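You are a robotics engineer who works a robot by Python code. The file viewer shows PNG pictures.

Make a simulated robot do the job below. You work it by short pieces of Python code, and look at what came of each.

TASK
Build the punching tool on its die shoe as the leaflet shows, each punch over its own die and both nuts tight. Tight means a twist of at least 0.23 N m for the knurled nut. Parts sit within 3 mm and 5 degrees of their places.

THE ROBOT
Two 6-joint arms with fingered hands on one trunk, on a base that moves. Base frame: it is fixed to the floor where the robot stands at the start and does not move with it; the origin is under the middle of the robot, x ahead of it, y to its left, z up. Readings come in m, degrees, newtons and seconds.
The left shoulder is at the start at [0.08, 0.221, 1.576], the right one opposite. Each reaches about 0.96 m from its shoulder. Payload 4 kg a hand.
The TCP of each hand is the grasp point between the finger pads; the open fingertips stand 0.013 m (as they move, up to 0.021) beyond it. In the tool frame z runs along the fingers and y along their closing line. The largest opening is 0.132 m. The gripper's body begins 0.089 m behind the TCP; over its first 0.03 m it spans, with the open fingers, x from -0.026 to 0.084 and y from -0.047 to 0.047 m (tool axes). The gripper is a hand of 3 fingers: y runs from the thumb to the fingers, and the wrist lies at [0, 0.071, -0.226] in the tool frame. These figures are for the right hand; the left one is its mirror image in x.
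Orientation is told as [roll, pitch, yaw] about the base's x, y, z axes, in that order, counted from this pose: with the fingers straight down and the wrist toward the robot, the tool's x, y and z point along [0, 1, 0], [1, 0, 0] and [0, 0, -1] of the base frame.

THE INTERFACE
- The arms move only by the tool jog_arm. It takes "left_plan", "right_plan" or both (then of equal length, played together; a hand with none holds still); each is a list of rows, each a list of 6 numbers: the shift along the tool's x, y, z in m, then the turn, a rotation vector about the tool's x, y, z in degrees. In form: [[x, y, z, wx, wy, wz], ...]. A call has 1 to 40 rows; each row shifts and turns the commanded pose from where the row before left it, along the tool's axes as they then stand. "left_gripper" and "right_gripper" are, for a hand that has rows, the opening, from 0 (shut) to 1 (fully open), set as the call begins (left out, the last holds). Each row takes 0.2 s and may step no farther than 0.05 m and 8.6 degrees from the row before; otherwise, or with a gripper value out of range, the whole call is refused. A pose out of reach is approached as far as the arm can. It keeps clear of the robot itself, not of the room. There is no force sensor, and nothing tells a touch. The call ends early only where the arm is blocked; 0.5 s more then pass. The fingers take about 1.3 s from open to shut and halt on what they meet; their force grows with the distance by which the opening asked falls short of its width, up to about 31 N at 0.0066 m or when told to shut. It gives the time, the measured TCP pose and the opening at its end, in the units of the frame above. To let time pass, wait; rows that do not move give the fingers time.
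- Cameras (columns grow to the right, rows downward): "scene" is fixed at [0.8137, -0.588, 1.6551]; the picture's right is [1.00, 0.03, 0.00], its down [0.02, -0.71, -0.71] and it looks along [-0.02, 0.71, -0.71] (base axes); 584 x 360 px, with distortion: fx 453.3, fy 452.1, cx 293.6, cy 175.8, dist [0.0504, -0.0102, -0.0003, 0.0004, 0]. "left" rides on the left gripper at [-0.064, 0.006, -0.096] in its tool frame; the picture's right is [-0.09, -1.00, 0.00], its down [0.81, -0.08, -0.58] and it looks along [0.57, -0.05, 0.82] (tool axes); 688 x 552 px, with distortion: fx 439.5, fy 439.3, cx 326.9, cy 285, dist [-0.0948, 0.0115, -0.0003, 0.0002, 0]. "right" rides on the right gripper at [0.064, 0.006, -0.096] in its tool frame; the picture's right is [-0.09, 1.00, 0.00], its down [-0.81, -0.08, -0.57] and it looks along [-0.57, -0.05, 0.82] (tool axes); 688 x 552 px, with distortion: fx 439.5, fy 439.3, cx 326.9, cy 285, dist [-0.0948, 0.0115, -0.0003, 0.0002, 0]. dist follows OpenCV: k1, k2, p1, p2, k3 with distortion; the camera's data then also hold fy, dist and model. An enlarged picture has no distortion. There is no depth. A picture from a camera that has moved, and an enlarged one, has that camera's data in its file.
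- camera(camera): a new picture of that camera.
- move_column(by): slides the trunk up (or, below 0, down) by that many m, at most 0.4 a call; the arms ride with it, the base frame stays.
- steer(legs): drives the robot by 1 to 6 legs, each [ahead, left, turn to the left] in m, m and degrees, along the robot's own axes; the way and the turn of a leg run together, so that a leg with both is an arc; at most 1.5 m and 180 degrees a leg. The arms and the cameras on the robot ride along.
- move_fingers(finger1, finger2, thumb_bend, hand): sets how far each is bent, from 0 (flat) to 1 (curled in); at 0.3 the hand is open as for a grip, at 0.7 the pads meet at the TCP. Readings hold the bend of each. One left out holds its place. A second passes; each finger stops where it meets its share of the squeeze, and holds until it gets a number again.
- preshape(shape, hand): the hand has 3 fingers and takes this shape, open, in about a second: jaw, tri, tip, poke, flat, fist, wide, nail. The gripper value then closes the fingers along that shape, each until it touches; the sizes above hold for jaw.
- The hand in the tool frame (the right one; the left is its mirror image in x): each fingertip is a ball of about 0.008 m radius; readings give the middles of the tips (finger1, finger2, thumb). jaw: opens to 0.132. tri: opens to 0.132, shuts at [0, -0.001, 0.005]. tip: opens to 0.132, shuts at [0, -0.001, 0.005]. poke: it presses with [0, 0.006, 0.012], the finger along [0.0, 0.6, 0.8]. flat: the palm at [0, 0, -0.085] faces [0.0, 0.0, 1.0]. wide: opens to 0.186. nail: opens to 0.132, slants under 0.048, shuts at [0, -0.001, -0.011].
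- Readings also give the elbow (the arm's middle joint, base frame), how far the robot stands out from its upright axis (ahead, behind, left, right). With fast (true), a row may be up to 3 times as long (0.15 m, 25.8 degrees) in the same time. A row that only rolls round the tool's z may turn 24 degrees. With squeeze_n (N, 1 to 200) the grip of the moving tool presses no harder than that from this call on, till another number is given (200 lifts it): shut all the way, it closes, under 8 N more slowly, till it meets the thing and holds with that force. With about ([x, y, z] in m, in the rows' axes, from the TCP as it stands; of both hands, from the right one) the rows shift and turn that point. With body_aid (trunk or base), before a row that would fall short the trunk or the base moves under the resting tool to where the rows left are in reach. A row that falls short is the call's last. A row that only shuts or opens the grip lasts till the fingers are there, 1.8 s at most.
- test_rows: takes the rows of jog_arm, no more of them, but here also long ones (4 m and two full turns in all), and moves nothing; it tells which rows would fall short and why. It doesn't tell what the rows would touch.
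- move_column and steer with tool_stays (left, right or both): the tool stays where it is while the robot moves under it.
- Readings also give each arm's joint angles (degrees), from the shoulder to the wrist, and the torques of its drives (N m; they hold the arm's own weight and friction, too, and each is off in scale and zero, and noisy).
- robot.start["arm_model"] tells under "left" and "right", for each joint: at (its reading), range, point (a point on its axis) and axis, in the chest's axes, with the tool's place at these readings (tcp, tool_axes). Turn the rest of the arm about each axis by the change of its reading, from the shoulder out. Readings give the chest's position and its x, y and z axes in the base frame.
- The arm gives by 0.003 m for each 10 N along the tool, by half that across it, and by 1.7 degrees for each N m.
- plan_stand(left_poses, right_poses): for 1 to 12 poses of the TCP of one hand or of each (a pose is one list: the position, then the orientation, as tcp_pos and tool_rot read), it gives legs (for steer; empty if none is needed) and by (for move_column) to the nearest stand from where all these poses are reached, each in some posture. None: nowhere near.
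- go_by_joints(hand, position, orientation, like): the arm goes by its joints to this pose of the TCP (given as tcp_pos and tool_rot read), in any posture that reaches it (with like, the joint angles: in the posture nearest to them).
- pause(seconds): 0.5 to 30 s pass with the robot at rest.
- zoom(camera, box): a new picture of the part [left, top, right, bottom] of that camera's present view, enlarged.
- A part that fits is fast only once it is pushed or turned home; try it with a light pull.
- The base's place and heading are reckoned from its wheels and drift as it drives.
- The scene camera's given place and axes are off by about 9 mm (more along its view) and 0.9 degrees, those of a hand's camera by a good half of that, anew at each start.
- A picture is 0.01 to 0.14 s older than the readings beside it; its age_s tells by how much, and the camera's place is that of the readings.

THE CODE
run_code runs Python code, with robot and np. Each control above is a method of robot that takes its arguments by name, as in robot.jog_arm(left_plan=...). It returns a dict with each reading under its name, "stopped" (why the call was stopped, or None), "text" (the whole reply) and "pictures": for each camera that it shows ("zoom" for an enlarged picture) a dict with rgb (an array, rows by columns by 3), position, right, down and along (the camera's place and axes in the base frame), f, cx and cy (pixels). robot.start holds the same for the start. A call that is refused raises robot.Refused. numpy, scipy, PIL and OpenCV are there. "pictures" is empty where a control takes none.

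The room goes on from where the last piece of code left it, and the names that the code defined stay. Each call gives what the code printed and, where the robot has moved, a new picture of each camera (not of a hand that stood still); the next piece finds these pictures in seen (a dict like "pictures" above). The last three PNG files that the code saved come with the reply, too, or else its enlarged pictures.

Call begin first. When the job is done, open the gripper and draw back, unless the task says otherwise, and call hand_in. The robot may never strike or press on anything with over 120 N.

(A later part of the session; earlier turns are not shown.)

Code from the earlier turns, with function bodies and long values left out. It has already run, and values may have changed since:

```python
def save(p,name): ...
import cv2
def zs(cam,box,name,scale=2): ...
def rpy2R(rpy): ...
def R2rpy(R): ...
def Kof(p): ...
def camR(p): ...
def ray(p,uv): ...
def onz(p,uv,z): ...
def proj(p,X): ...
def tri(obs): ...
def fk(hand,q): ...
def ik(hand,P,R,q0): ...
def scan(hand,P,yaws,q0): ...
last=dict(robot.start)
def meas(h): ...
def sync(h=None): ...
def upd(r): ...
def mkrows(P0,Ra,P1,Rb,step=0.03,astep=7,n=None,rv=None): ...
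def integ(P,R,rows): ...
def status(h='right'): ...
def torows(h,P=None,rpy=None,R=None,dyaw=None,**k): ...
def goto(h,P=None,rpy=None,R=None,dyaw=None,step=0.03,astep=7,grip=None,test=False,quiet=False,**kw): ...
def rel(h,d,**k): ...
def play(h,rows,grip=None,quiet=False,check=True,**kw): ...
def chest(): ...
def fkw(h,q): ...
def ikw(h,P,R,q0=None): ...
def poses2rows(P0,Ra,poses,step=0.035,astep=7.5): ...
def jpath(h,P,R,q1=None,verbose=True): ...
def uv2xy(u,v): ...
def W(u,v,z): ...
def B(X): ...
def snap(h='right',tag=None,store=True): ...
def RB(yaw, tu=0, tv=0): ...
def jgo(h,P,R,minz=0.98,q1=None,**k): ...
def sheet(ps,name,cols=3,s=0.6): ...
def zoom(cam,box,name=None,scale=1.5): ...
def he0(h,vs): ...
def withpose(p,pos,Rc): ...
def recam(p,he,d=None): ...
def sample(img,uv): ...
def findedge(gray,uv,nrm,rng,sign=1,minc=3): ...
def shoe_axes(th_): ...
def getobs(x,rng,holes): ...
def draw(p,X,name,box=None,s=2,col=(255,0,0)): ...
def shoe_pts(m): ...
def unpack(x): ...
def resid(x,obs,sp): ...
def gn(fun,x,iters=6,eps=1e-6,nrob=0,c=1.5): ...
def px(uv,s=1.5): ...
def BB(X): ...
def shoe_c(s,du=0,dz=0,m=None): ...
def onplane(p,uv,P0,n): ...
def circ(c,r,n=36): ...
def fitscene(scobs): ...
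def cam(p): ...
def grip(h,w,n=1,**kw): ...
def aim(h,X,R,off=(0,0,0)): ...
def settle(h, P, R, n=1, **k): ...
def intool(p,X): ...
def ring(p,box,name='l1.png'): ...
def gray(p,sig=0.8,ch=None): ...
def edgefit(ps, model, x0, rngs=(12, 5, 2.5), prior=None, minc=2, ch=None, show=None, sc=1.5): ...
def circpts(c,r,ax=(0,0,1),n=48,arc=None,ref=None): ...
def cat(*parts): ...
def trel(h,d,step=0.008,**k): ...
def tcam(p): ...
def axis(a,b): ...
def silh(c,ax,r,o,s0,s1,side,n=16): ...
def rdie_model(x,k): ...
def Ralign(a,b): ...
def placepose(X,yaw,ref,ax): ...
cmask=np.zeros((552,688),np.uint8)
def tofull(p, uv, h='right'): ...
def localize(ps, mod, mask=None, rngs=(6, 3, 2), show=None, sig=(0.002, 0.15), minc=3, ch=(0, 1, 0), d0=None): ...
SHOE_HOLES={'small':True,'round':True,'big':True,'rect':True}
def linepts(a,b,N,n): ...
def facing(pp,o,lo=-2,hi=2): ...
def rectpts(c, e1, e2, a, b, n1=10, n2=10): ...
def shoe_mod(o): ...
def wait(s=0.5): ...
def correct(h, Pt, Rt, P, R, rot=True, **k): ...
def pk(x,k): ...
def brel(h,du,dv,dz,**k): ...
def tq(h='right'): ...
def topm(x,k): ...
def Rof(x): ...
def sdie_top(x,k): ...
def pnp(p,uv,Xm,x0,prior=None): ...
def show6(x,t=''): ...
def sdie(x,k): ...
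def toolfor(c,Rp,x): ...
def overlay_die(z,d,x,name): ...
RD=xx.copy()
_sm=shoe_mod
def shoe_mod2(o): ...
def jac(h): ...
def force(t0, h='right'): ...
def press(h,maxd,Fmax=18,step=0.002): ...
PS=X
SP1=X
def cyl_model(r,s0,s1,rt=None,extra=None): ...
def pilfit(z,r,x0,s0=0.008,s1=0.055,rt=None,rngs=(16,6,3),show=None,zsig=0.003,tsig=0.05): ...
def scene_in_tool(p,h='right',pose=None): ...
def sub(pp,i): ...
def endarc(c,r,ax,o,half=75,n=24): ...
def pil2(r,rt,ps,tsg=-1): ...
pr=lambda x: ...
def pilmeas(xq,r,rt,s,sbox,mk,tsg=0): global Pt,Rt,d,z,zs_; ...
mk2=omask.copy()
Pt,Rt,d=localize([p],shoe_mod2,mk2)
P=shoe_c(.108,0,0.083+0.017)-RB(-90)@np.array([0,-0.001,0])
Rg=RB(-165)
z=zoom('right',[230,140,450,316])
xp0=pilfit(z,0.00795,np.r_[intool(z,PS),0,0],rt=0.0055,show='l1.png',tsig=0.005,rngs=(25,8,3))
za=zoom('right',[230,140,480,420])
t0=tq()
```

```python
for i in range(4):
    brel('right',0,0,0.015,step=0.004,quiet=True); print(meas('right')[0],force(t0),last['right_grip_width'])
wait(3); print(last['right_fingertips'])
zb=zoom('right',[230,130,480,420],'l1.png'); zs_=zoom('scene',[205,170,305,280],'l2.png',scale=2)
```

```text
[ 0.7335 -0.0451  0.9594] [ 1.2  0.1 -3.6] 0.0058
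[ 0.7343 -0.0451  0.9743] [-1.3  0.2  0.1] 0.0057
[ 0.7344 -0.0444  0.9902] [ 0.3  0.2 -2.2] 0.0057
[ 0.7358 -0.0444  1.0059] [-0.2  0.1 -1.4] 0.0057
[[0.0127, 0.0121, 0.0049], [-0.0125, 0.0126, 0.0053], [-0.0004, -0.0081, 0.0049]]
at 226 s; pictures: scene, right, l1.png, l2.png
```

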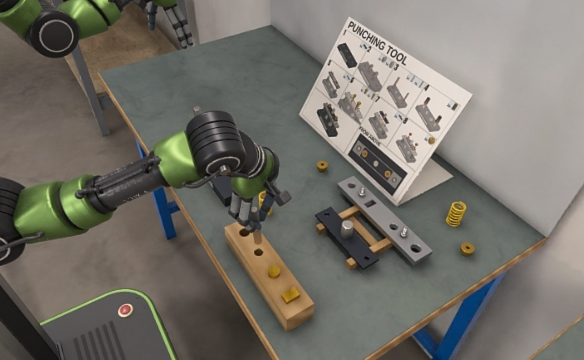

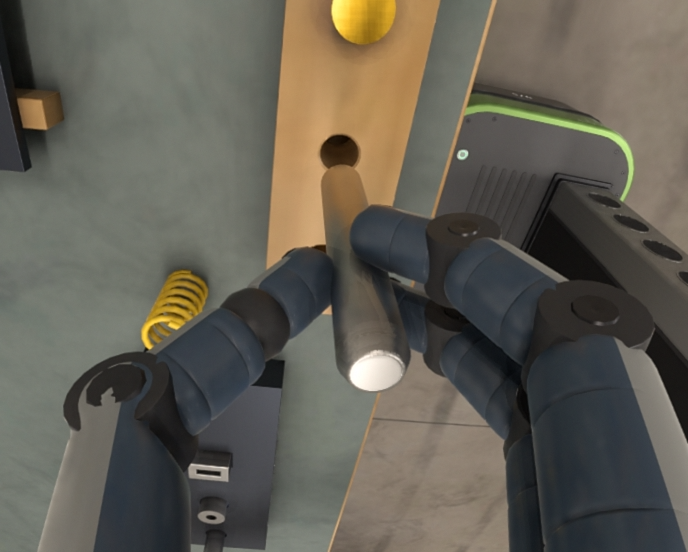

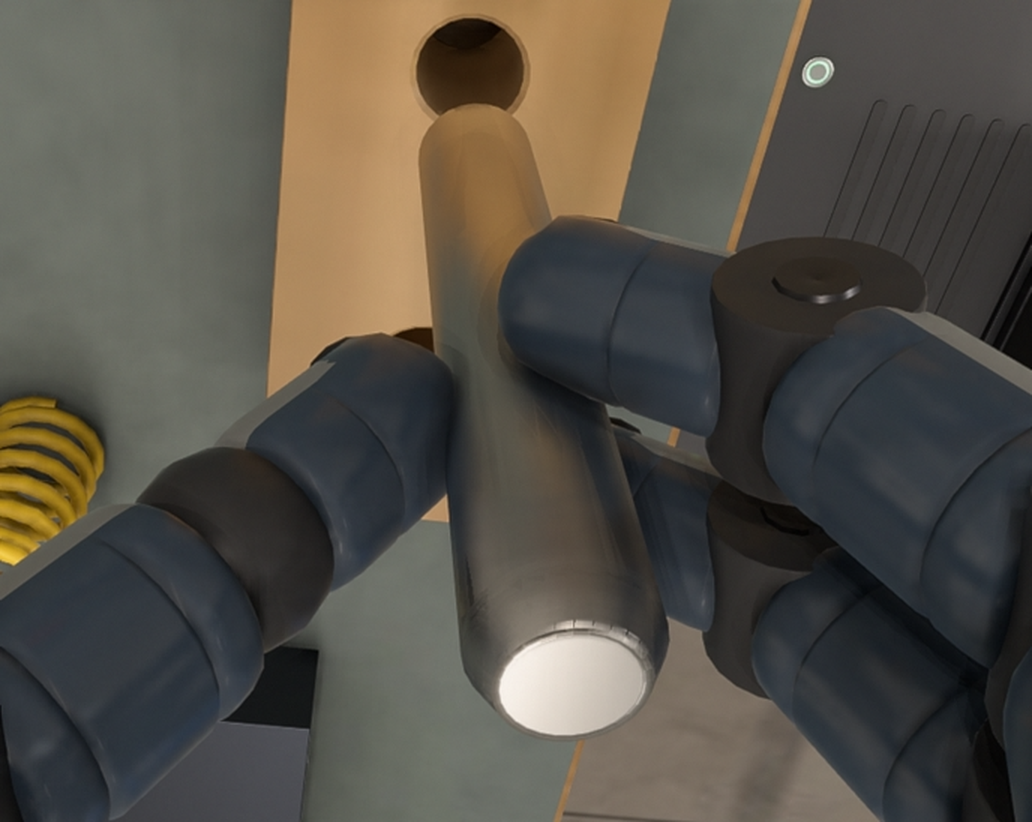

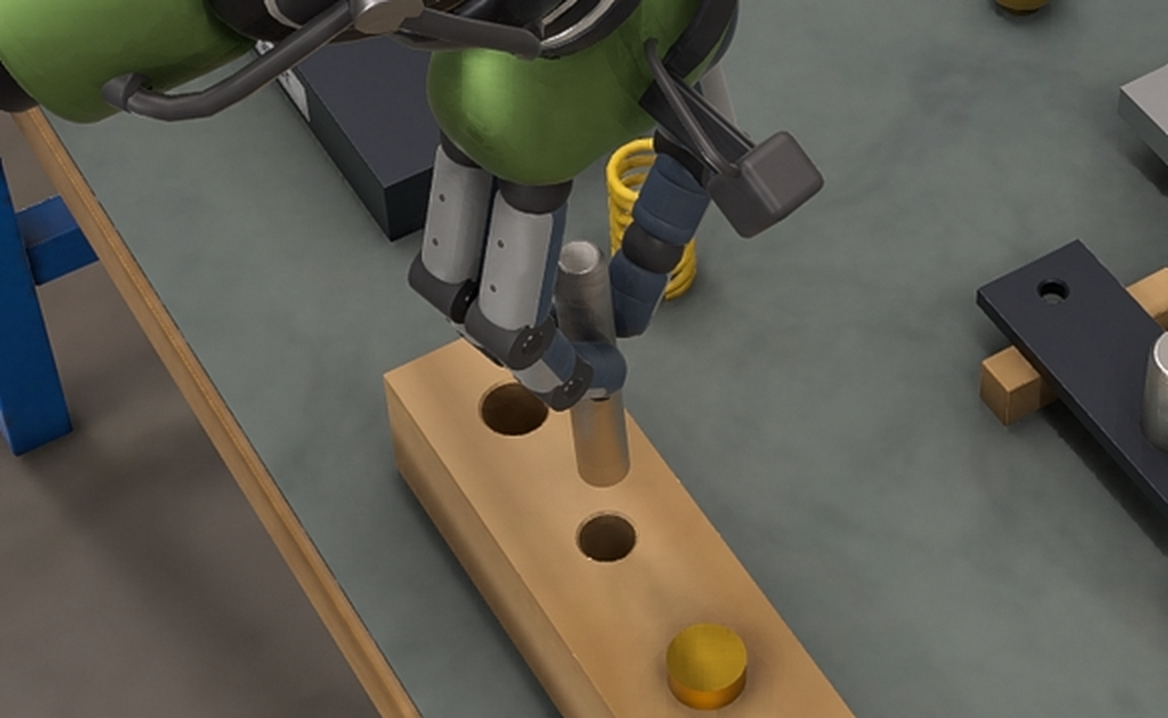

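```python
ps=[tcam(zb),scene_in_tool(zs_)]
top,e=tri([(ps[0],px((574,684))),(ps[1],px((579,257),2))]); bot,e2=tri([(ps[0],px((474,152))),(ps[1],px((603,467),2))]); print(top,e,bot,e2,np.linalg.norm(bot-top))
a=(bot-top)/(bot-top)[2]; x0=np.r_[top,a[:2],0.101,0,0,0]
pr=lambda x:np.r_[(x[:5]-x0[:5])/0.03,(x[5]-0.101)/0.001,x[6:]/0.001]
xq=edgefit(ps,pil2(0.00795,0.0055,ps),x0,rngs=(12,6,3,2),prior=pr); print(xq[:3]*1000,np.degrees(xq[3:5]),xq[5:]*1000)
ax=axis(xq[3],xq[4]); ref=xq[:3]+ax*xq[5]
def shoe_mod2(o): return cat(_sm(o),circpts(RD,0.01295)+(-1,),circpts(RD,0.00525,n=24)+(1,))
goto('right',W(0.60,-0.38,1.025),R=RB(-150))
P,R=placepose(shoe_c(-.108,0,0.06),-115,ref,ax); goto('right',P,R=R)
P,R=placepose(shoe_c(-.108,0,0.012),-115,ref,ax); goto('right',P,R=R,step=0.012); wait(1)
mk=cmask.copy(); cv2.rectangle(mk,(315,160),(415,400),1,-1)
xq,ref,ax=pilmeas(xq,0.00795,0.0055,-.108,[195,135,292,200],mk,-1)
```

```text
[ 0.0054  0.0085 -0.0352] [array([ 3. , -8.7]), array([-0.3, -1.7])] [0.0016 0.0033 0.0693] [array([-1.3, -3. ]), array([-1. , -0.6])] 0.10467369347903416
  fit n=174 med=0.22px inl=0.99
[  1.2888   8.2206 -32.4023] [-0.5258 -2.6849] [100.7234   1.6085  -0.9886   1.2233]
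t=226.7 right P=[0.7094 0.0118 1.0249] rpy=[   0.     0.  -116.5] err_mm=[-0.7 -2.5 -0.1] errdeg=[ 0.  0. -0.] w=0.0054 q=[ 10  -7   0 122  25 -83 144]
t=229.1 right P=[0.6637 0.1767 1.0083] rpy=[  0.4  -2.6 -81.4] err_mm=[1.6 0.1 0.7] errdeg=[0.1 0.1 0.1] w=0.0058 q=[-12   6   0 106  29 -87 132]
t=231.1 right P=[0.6628 0.1752 0.961 ] rpy=[  0.4  -2.6 -81.4] err_mm=[ 0.7 -1.4  1.4] errdeg=[0.1 0.1 0.1] w=0.0058 q=[-12   5   0  99  29 -80 128]
  loc n=87 med=0.64 inl=0.93 d_mm=[-0.77  0.42 -0.23] deg=[-0.04  0.03  0.03] sd=[0.2  0.18 0.25]
  fit n=86 med=0.37px inl=1.00
[  1.21   8.02 -32.04] [-1.12 -2.45] [102.24   0.54   0.2    0.29]
bottom rel hole [-1.9766 -0.3072 11.3969] [-0.7622  0.1439]
at 232 s; pictures: scene, right, l1.png, l2.png
```

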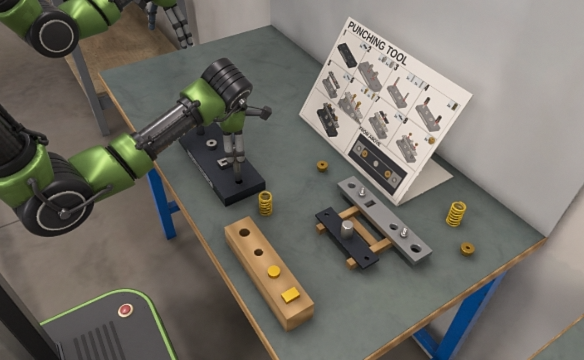

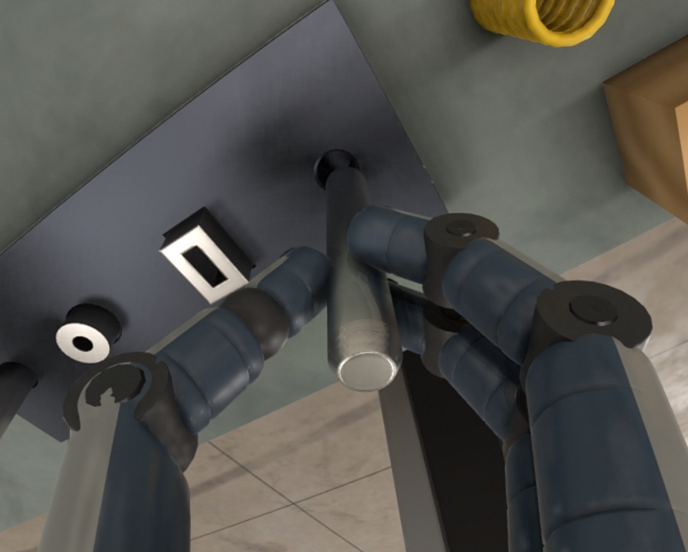

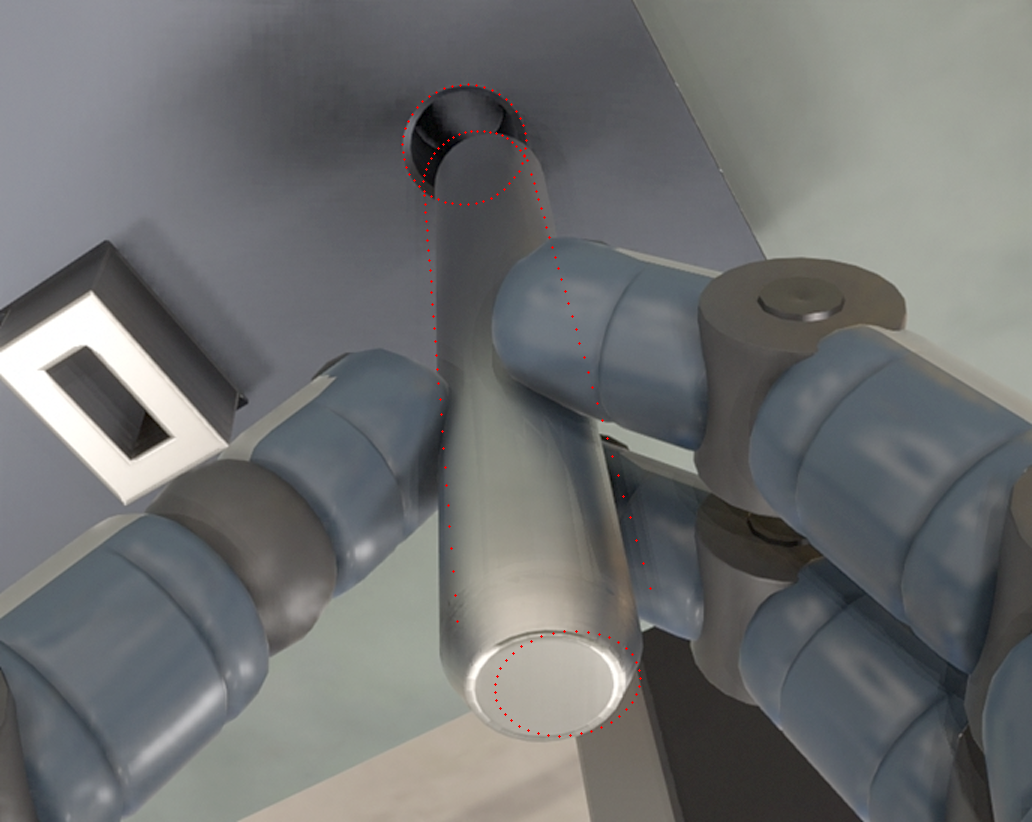

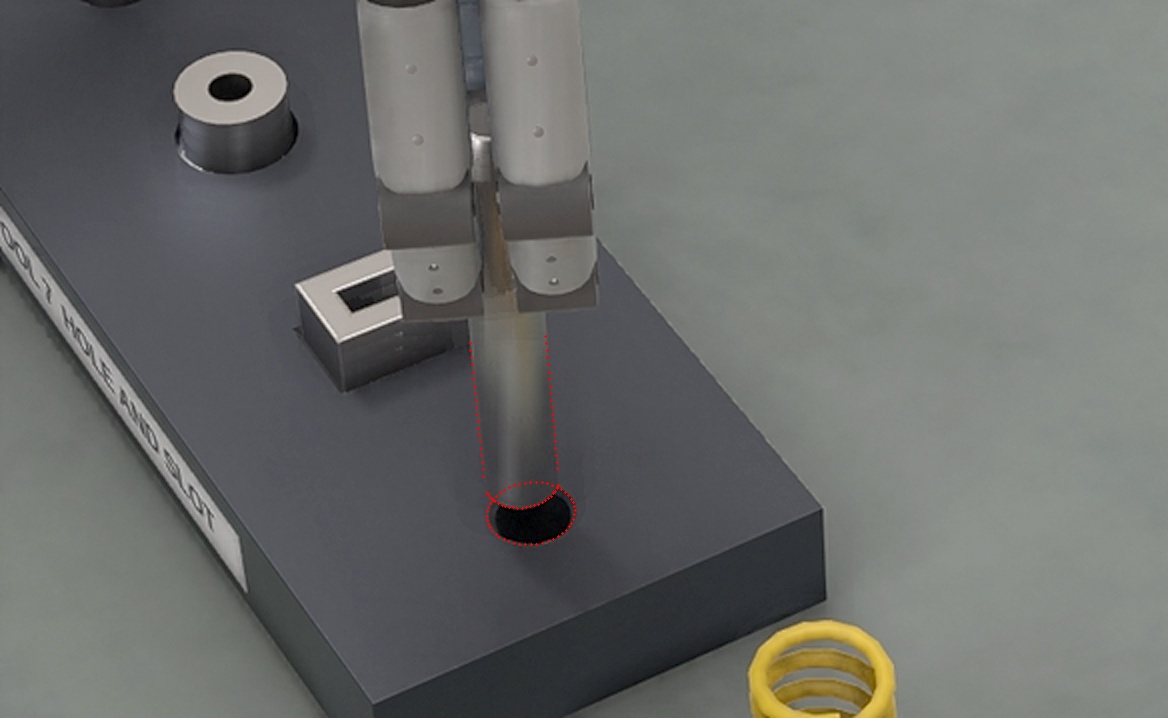

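```python
xq[1]=0.0062; xq[4]=np.radians(-0.4)
xq,ref,ax=pilmeas(xq,0.00795,0.0055,-.108,[195,135,292,200],mk,0)
P,R=placepose(shoe_c(-.108,0,0.004),-115,ref,ax); correct('right',Pt,Rt,P,R,step=0.004,astep=1); wait(1)
xq,ref,ax=pilmeas(xq,0.00795,0.0055,-.108,[195,135,292,200],mk,0)
```

```text
loc n=89 med=0.72 inl=0.93 d_mm=[-0.81  0.4  -0.24] deg=[-0.04  0.03  0.01] sd=[0.2  0.18 0.25]
  fit n=134 med=0.25px inl=0.99
[  1.48   6.33 -32.04] [-1.28 -0.53] [100.82   0.56   0.18   0.25]
bottom rel hole [-2.7146 -1.8203 12.8027] [-1.7125 -1.5189]
  correction mm [ 0.67 -0.   -8.54] deg [ 2.21 -0.59 -0.09]
t=233.1 right P=[0.6643 0.1757 0.9515] rpy=[  1.5  -0.6 -81.3] err_mm=[ 1.6 -1.3  0.5] errdeg=[-0.  -0.1  0.3] w=0.0058 q=[-12   3   0  99  31 -77 126]
  loc n=55 med=0.54 inl=0.95 d_mm=[-1.2  -0.17  0.46] deg=[ 0.03 -0.03  0.14] sd=[0.23 0.22 0.27]
  fit n=131 med=0.21px inl=0.99
[  1.63   6.3  -32.15] [-1.41 -0.48] [101.     0.38   0.26   0.33]
bottom rel hole [ 0.4257 -1.0311  3.7   ] [ 0.1165 -0.268 ]
at 234 s; pictures: scene, right, l1.png, l2.png
```

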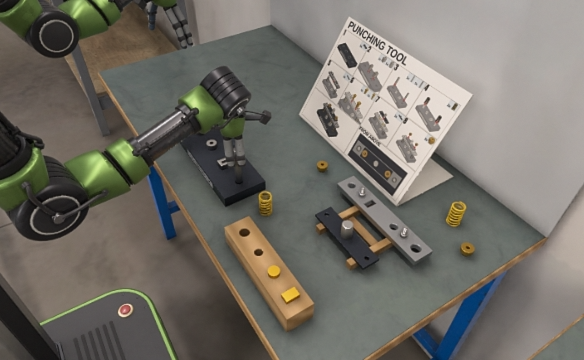

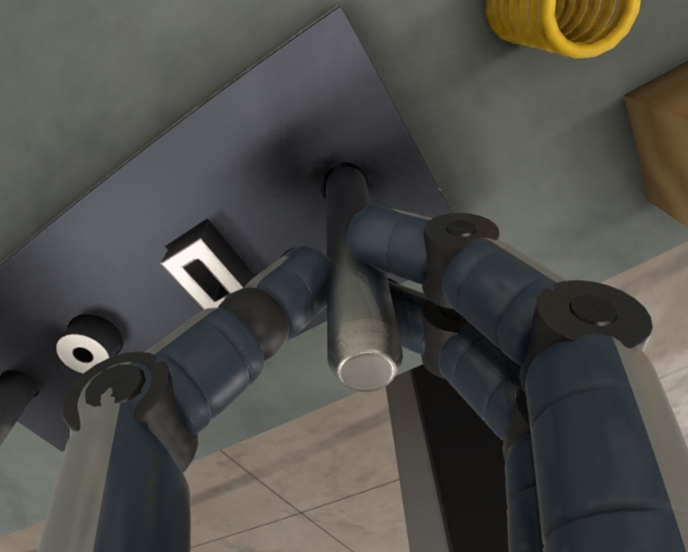

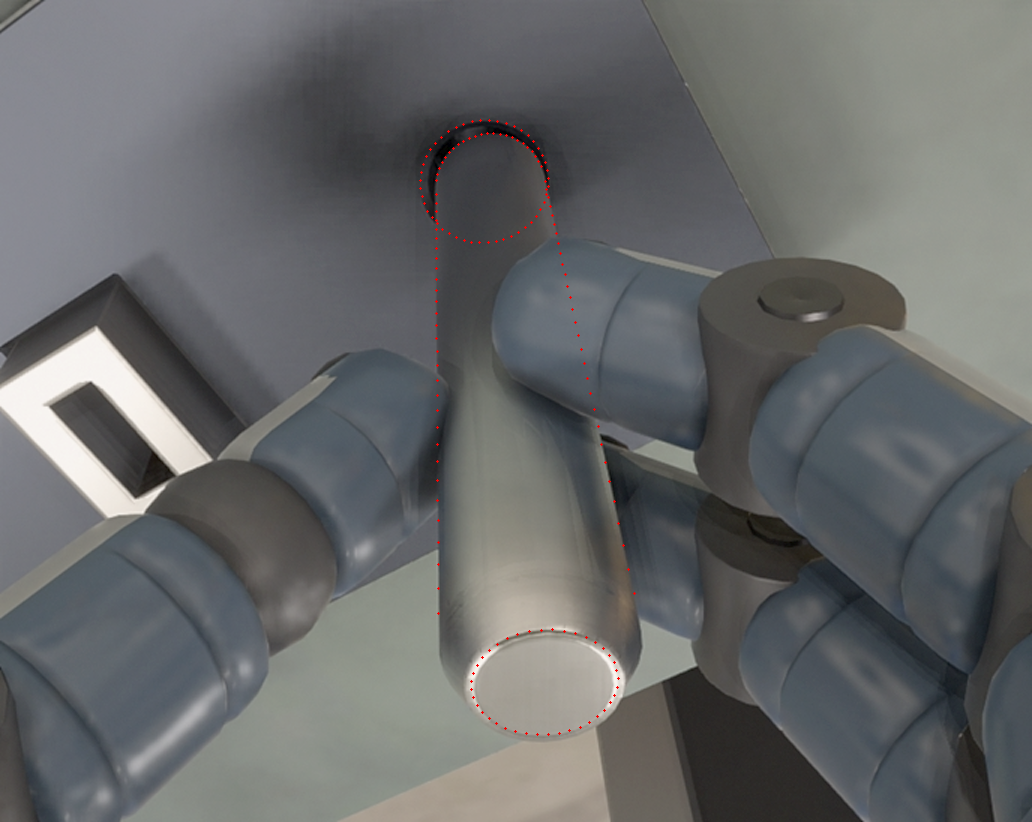

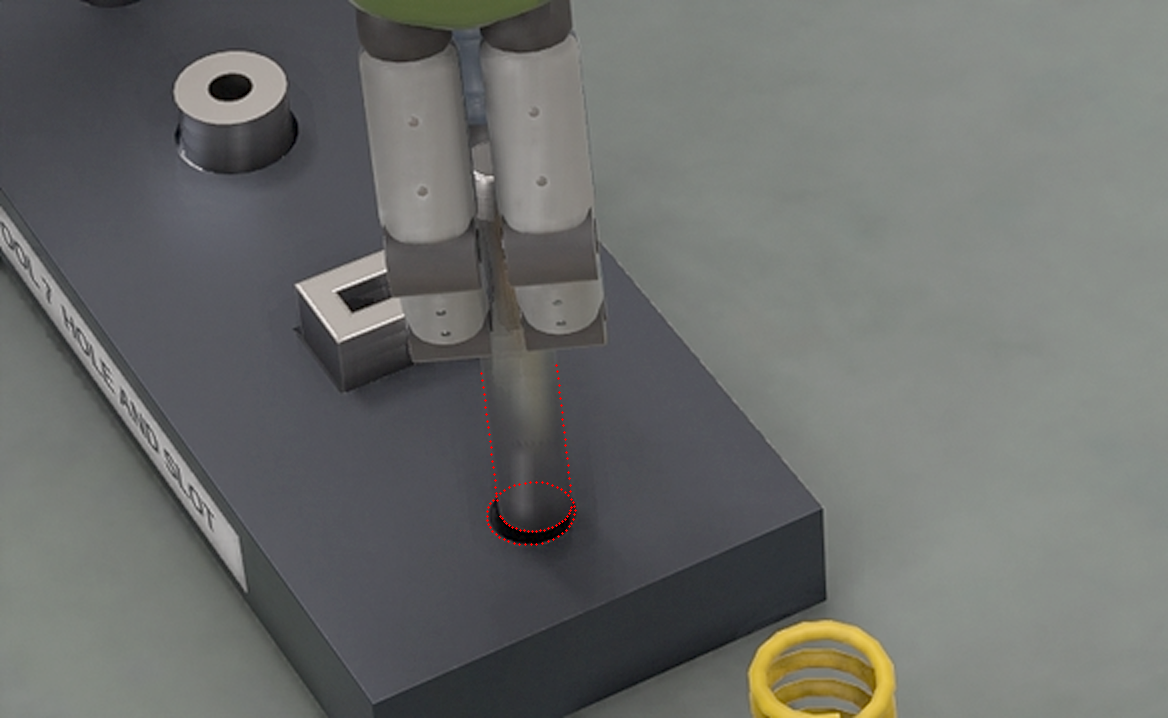

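```python
brel('right',-0.0005,0.0009,0); wait()
dd=press('right',0.032,Fmax=7)
print(last['right_fingertips'])
```

```text
t=234.6 right P=[0.663  0.1748 0.9515] rpy=[  1.6  -0.7 -81.5] err_mm=[ 1.2 -2.6  0.5] errdeg=[-0.1 -0.2  0.1] w=0.0058 q=[-12   3   0  99  31 -77 126]
  d=2 z=0.9502 ez=1.2 F=[-0.2 -0.1  0.4]
  d=4 z=0.9469 ez=-0.1 F=[-0.1 -0.7  1.9]
  d=6 z=0.9452 ez=0.2 F=[ 1.   0.4 -1.6]
  d=8 z=0.9440 ez=1.0 F=[ 0.6  0.  -0.6]
  d=10 z=0.9410 ez=-0.0 F=[ 0.6  0.  -0.8]
  d=12 z=0.9393 ez=0.3 F=[ 0.6 -0.4 -0.2]
  d=14 z=0.9367 ez=-0.3 F=[ 1.  -0.  -0.2]
  d=16 z=0.9357 ez=0.7 F=[ 0.3 -0.8  1.5]
  d=18 z=0.9335 ez=0.5 F=[ 1.  -0.3  0. ]
  d=20 z=0.9313 ez=0.3 F=[ 0.7 -1.   1.2]
  d=22 z=0.9310 ez=2.0 F=[2.7 0.4 2. ]
  d=24 z=0.9306 ez=3.6 F=[ 0.9 -1.   7.5]
[[0.0121, 0.0113, 0.0036], [-0.0116, 0.0122, 0.0036], [0.0001, -0.0078, 0.0041]]
at 242 s; pictures: scene, right
```

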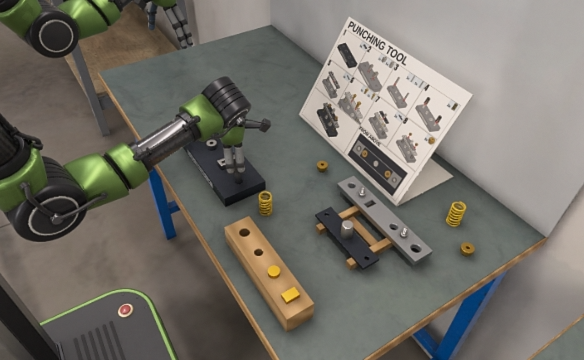

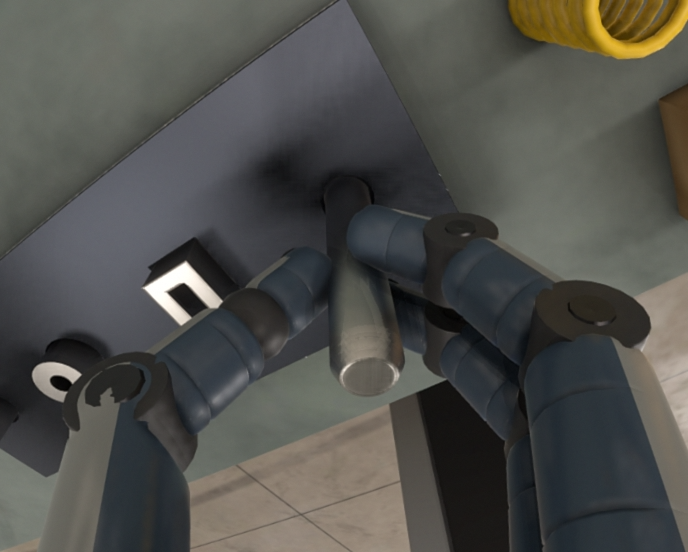

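```python
brel('right',0,0,0.003); grip('right',0.042); wait()
brel('right',0,0,0.054,step=0.01); wait(1)
SHOE_HOLES['small']=False
p=snap(store=False)
Pt,Rt,d=localize([p],shoe_mod2,mk2)
grip('right',0,squeeze_n=10)
P=shoe_c(-.108,0,0.083+0.017)-RB(-115)@np.array([0,-0.003,0]); correct('right',Pt,Rt,P,RB(-115),step=0.004,astep=1.5); wait()
press('right',0.018,Fmax=19)
brel('right',0,0,0.05,step=0.01); grip('right',0.052)
zs_=zoom('scene',[160,85,290,225],'l2.png',scale=2)
```

```text
t=242.8 right P=[0.6613 0.1752 0.9297] rpy=[  1.2  -0.7 -81.5] err_mm=[-0.5 -2.2 -0.3] errdeg=[-0.2  0.2  0.1] w=0.0065 q=[-12   3   0  96  31 -74 124]
w 0.0415 bend [0.57, 0.57, 0.57] tips [[0.0114, 0.0293, 0.0051], [-0.0124, 0.0288, 0.006], [0.0005, -0.0299, 0.0046]]
t=246.3 right P=[0.6603 0.1747 0.9861] rpy=[  1.2  -0.6 -81.5] err_mm=[-1.5 -2.7  2.1] errdeg=[-0.1  0.2  0.1] w=0.0417 q=[-12   4   0 104  30 -82 129]
  loc n=93 med=0.85 inl=0.97 d_mm=[-1.3   0.54 -0.83] deg=[-0.01 -0.14  0.11] sd=[0.25 0.22 0.18]
w 0.0 bend [0.72, 0.72, 0.7] tips [[0.0123, 0.0046, 0.0042], [-0.0119, 0.0044, 0.0052], [0.0, -0.0024, 0.0028]]
  correction mm [ 0.25 -9.86 -5.54] deg [ 0.52  1.43 -0.12]
t=250.8 right P=[0.6677 0.1673 0.9805] rpy=[  0.1   0.1 -81.4] err_mm=[ 0.3 -2.1  2. ] errdeg=[-0.  -0.   0.3] w=0.0000 q=[-10   4   0 103  32 -82 127]
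  d=2 z=0.9778 ez=1.3 F=[ 0.4  0.4 -1.1]
  d=4 z=0.9747 ez=0.2 F=[0.4 0.4 0.5]
  d=6 z=0.9763 ez=3.8 F=[-0.3  0.8  1.6]
  d=8 z=0.9746 ez=4.1 F=[-0.4  1.   6.1]
  d=10 z=0.9745 ez=6.0 F=[-0.4  0.9 10.9]
  d=12 z=0.9737 ez=7.2 F=[-0.2  1.6 13.7]
  d=14 z=0.9743 ez=9.8 F=[-1.2  0.7 18.6]
  d=16 z=0.9741 ez=11.6 F=[-2.   1.3 22.6]
t=259.4 right P=[0.6676 0.167  1.0132] rpy=[  0.1   0.  -81.5] err_mm=[ 0.2 -2.4  0.7] errdeg=[-0.1 -0.   0.2] w=0.0000 q=[-10   5   0 107  32 -87 130]
w 0.0511 bend [0.54, 0.54, 0.55] tips [[0.0121, 0.0341, 0.007], [-0.0127, 0.0336, 0.0061], [0.0002, -0.0348, 0.0044]]
at 261 s; pictures: scene, right, l2.png
```

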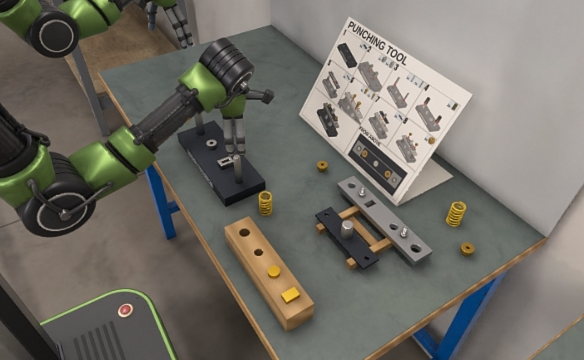

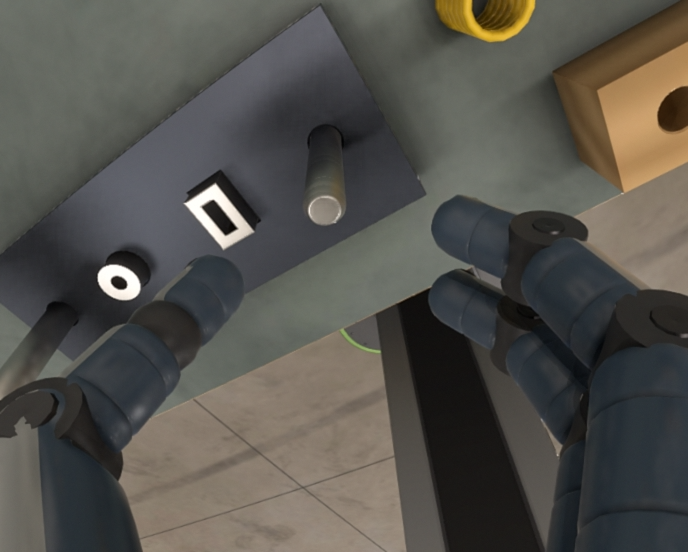

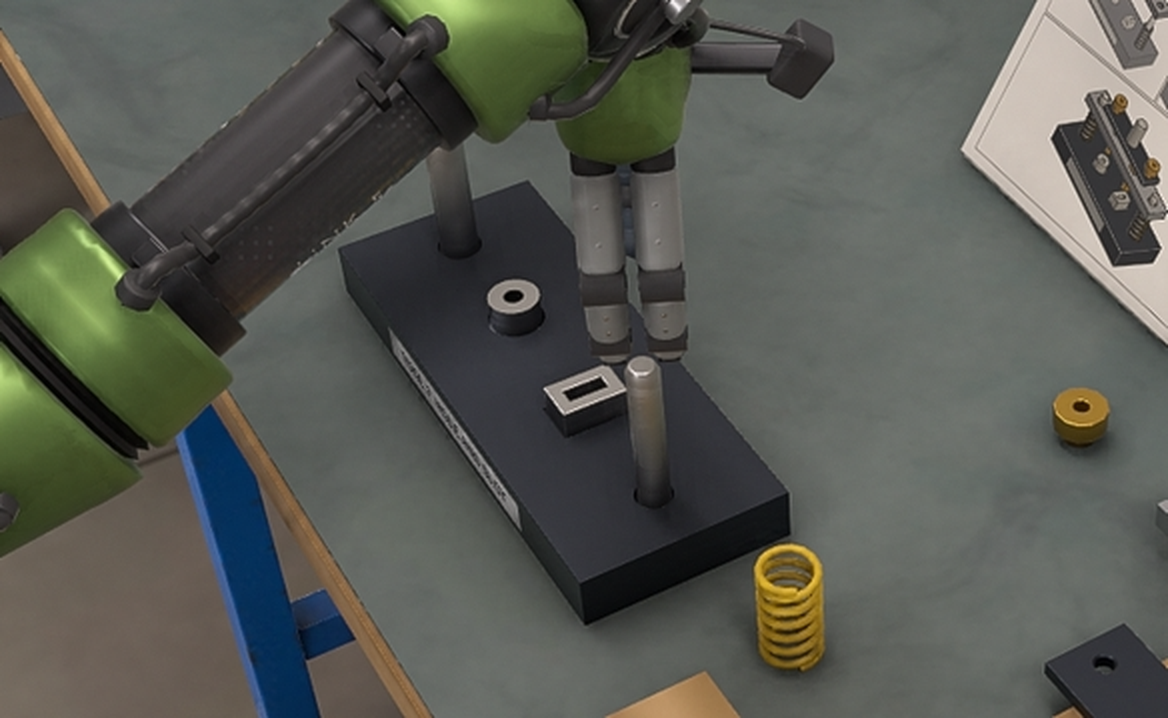

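```python
Rg=RB(-97)
goto('right',aim('right',np.r_[SP1[:2],1.0],Rg,(0,0.0015,0)),R=Rg)
goto('right',aim('right',np.r_[SP1[:2],0.935],Rg,(0,0.0015,0)),R=Rg,step=0.012); wait(1)
z=zoom('right',[230,120,450,316]); zs_=zoom('scene',[215,150,312,225],'l2.png',scale=2)
x0=intool(z,SP1); print(x0)
draw(tcam(z),np.r_[circpts(x0,0.015)[0],circpts(x0,0.0112)[0],circpts(x0+[0,0,0.052],0.015)[0]],'l1.png',s=1.5);
```

```text
t=262.1 right P=[0.7326 0.1025 0.9992] rpy=[ -0.2   0.  -63.6] err_mm=[-0.9 -2.3 -0.8] errdeg=[-0.1  0.2 -0.1] w=0.0512 q=[   4   10    0   99   41 -102  105]
t=263.8 right P=[0.7311 0.101  0.935 ] rpy=[ -0.3   0.  -63.6] err_mm=[-2.4 -3.8  0. ] errdeg=[-0.1  0.3 -0.1] w=0.0512 q=[  4   8   0  90  40 -94  98]
[ 0.0039 -0.0008  0.0314]
at 265 s; pictures: scene, right, l2.png, l1.png
```

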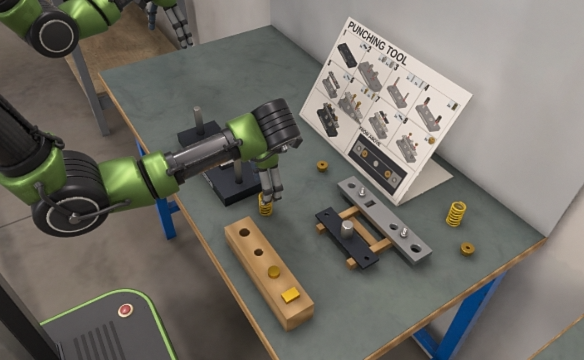

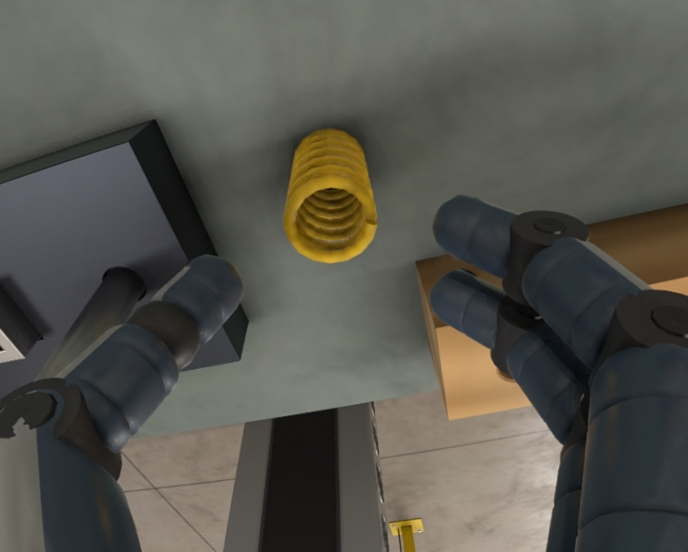

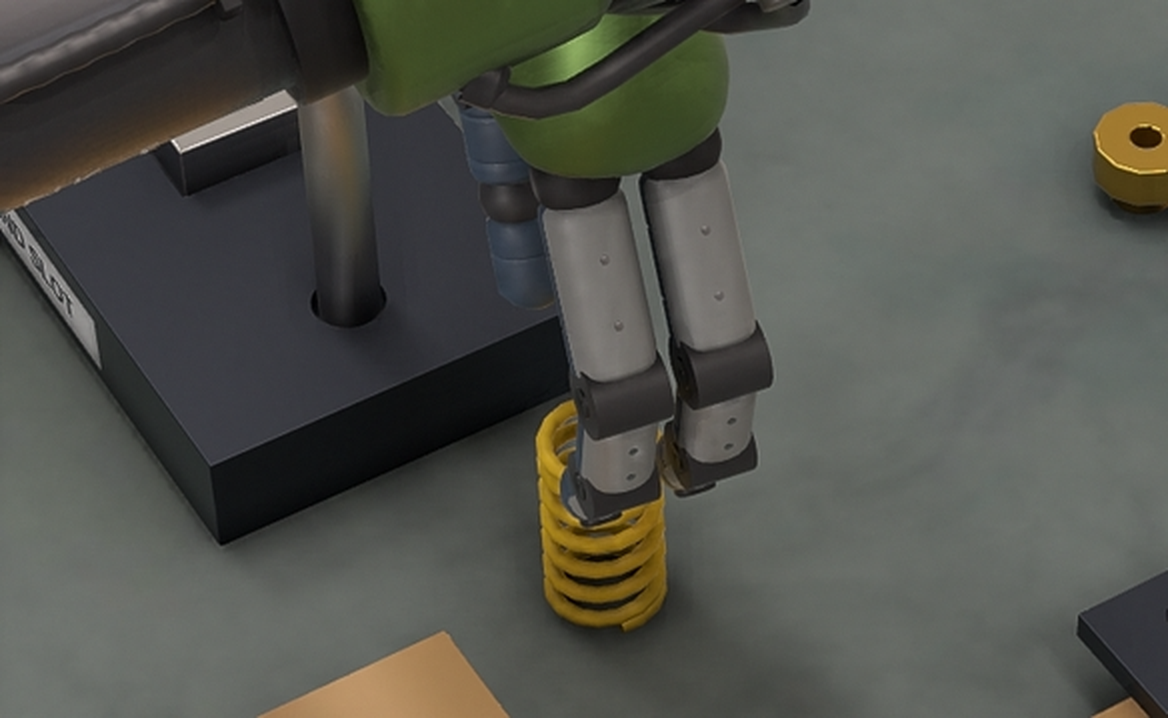

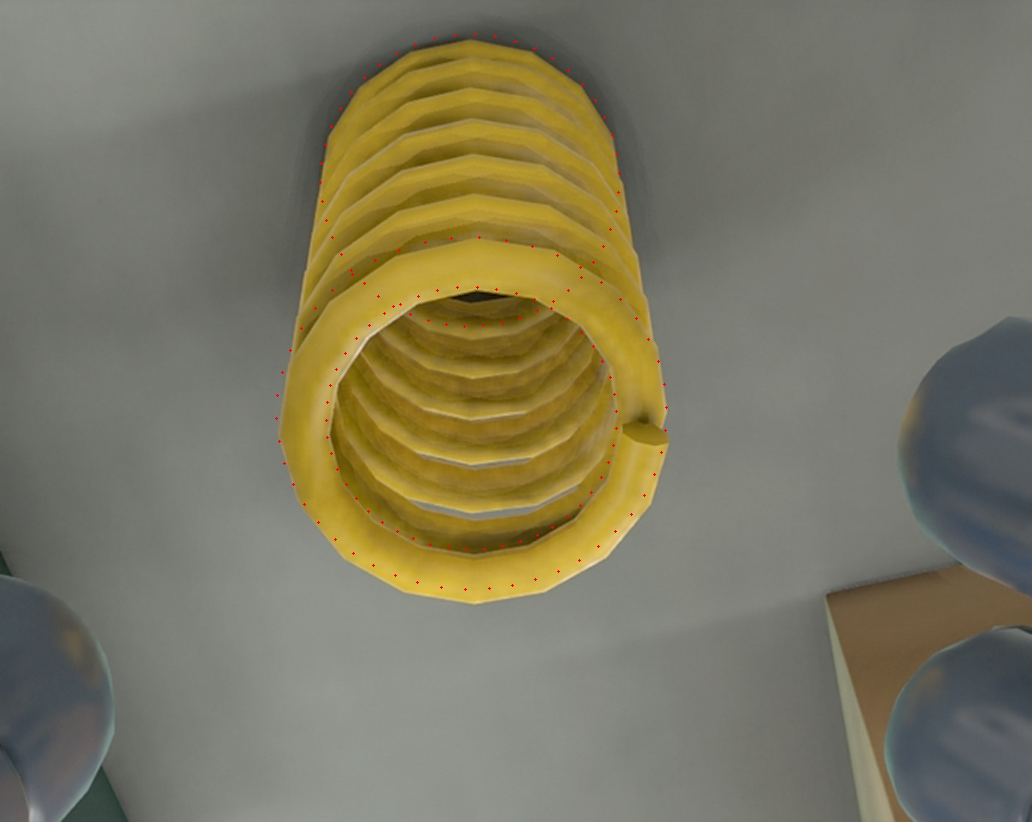

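```python
sync('right')
YEL=(0.5,0.5,-1)
def spr_model(ps,top_only=False):
    def mod(x,k):
        c=x[:3].copy();ax=axis(x[3],x[4]);L=0.052;o=ps[k]['position'];r=0.0148
        if k==1: c=c+x[5:8]
        parts=[silh(c,ax,r,o,.0,L,1,30)+(-1,),silh(c,ax,r,o,.0,L,-1,30)+(-1,),endarc(c+ax*L,r,ax,o)+(-1,)]
        if k==0: parts.append(circpts(c-ax*0.0008,r+0.0002,ax,n=24,arc=(105,255),ref=o-c)+(-1,))
        return cat(*parts)
    return mod
def sprfit(ps,x0,show=None,rngs=(16,8,4)):
    x0=np.r_[x0[:5],0,0,0]
    pr=lambda x:np.r_[(x[:2]-x0[:2])/0.01,(x[2]-x0[2])/0.002,(x[3:5]-x0[3:5])/0.05,x[5:]/0.0005]
    x=edgefit(ps,spr_model(ps),x0,rngs=rngs,prior=pr,ch=YEL,minc=6,show=show); print(np.round(x[:3]*1000,2),np.round(np.degrees(x[3:5]),2),np.round(x[5:]*1000,2)); return x
xs=sprfit([tcam(z)],np.r_[x0,0,0])
trel('right',[xs[0],xs[1]-0.0018,0]); trel('right',[0,0,xs[2]+0.010],step=0.008); wait()
za=zoom('right',[230,140,480,380]); xs1=sprfit([tcam(za)],np.array([0,0.0018,-0.010,0,0]),show='l1.png')
```

```text
fit n=108 med=0.39px inl=0.94
[ 3.7  -0.57 30.88] [-0.15 -0.22] [0. 0. 0.]
t=265.4 right P=[0.7344 0.1057 0.9365] rpy=[ -0.3  -0.1 -63.6] err_mm=[1.  0.8 1.3] errdeg=[-0.1  0.  -0. ] w=0.0512 q=[  4   9   0  89  40 -94  98]
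t=267.1 right P=[0.7333 0.1049 0.896 ] rpy=[ -0.3   0.  -63.6] err_mm=[0.1 0.1 1.7] errdeg=[-0.   0.1  0. ] w=0.0512 q=[  4   9   0  82  40 -89  94]
  fit n=108 med=0.48px inl=0.90
[-0.94  2.56 -9.15] [ 0.27 -0.18] [0. 0. 0.]
at 268 s; pictures: scene, right, l1.png
```

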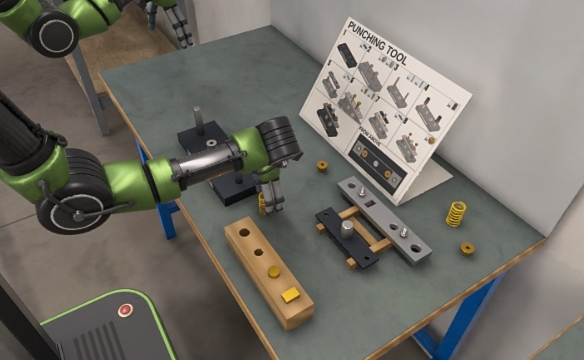

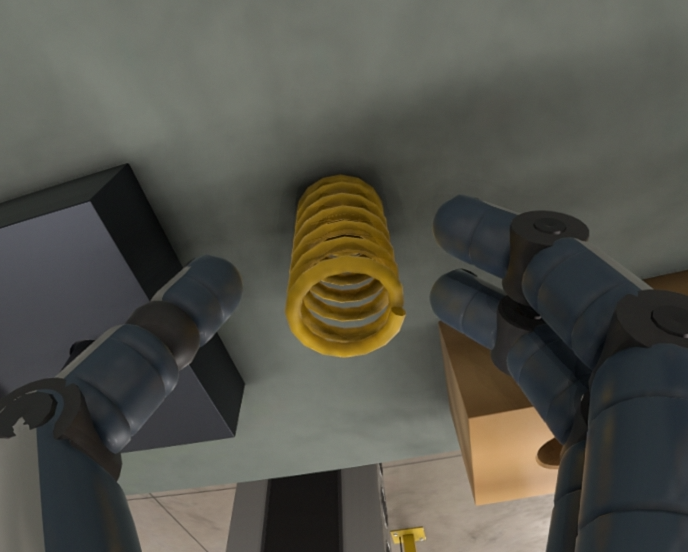

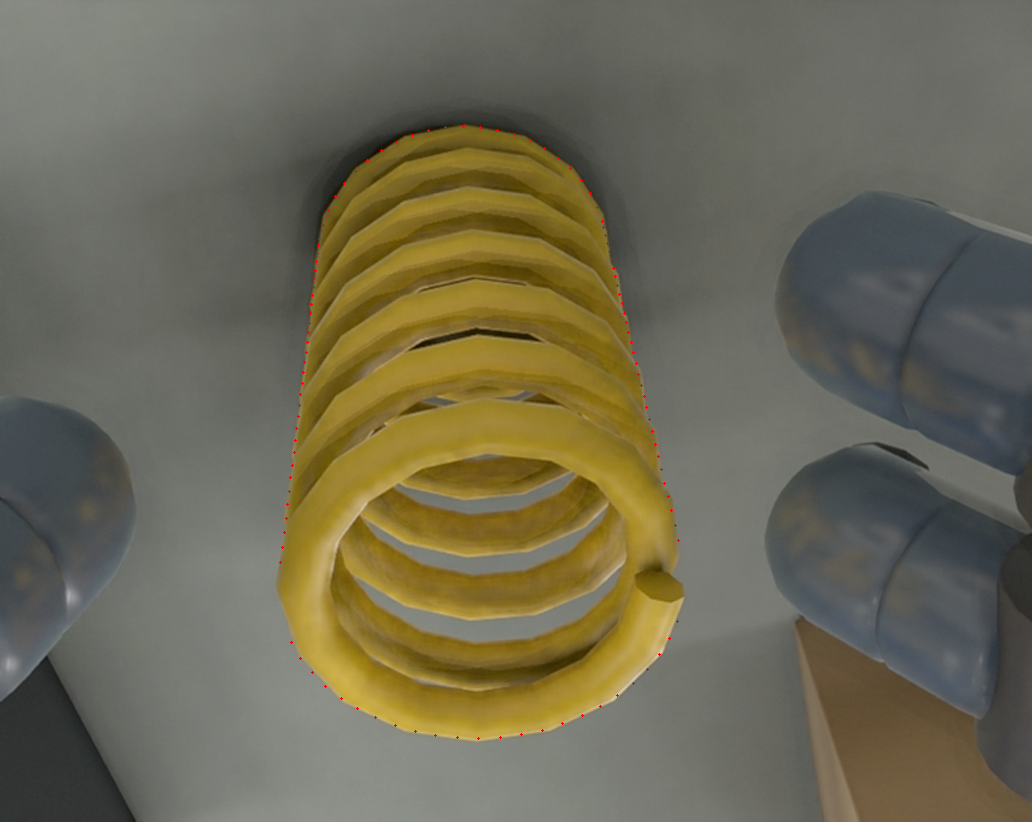

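```python
grip('right',0,squeeze_n=12); wait(1)
brel('right',0,0,0.04,step=0.008); wait(3); print(last['right_fingertips'])
zb=zoom('right',[230,140,480,380]); xs2=sprfit([tcam(zb)],xs1,show='l1.png')
assert abs(xs2[2]-xs1[2])<0.006 and last['right_grip_width']>0.015
brel('right',0,0,0.095,step=0.02)
ax=axis(xs2[3],xs2[4]); ref=xs2[:3]+ax*0.054
P,R=placepose(shoe_c(.108,0,0.083+0.02),-92,ref,ax); goto('right',P,R=R); wait(2)
p=snap(store=False); z=zoom('right',[230,120,480,380],'l2.png'); zs_=zoom('scene',[150,60,247,140],'l3.png',scale=2)
```

```text
w 0.0238 bend [0.64, 0.64, 0.62] tips [[0.012, 0.0182, 0.0048], [-0.0127, 0.0177, 0.0047], [0.0001, -0.021, 0.0029]]
t=272.1 right P=[0.7349 0.1077 0.9353] rpy=[ -0.2   0.  -63.6] err_mm=[1.7 2.9 1. ] errdeg=[0. 0. 0.] w=0.0232 q=[  4   9   0  89  40 -94  98]
[[0.012, 0.0182, 0.0048], [-0.0127, 0.0177, 0.0047], [-0.0002, -0.0218, 0.0043]]
  fit n=85 med=0.64px inl=0.88
[-1.1   1.46 -9.65] [ 1.11 -0.71] [0. 0. 0.]
t=276.5 right P=[0.7349 0.1055 1.0321] rpy=[ -0.2   0.  -63.6] err_mm=[1.7 0.7 2.8] errdeg=[0. 0. 0.] w=0.0232 q=[   4   12    0  102   42 -106  108]
t=279.4 right P=[0.5413 0.3518 1.0255] rpy=[ -1.   -1.  -58.5] err_mm=[ 1.6  3.5 -1.4] errdeg=[-0.2 -0.2 -0. ] w=0.0232 q=[-34  22   0  86  31 -84 130]
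at 281 s; pictures: scene, right, l1.png, l2.png, l3.png
```

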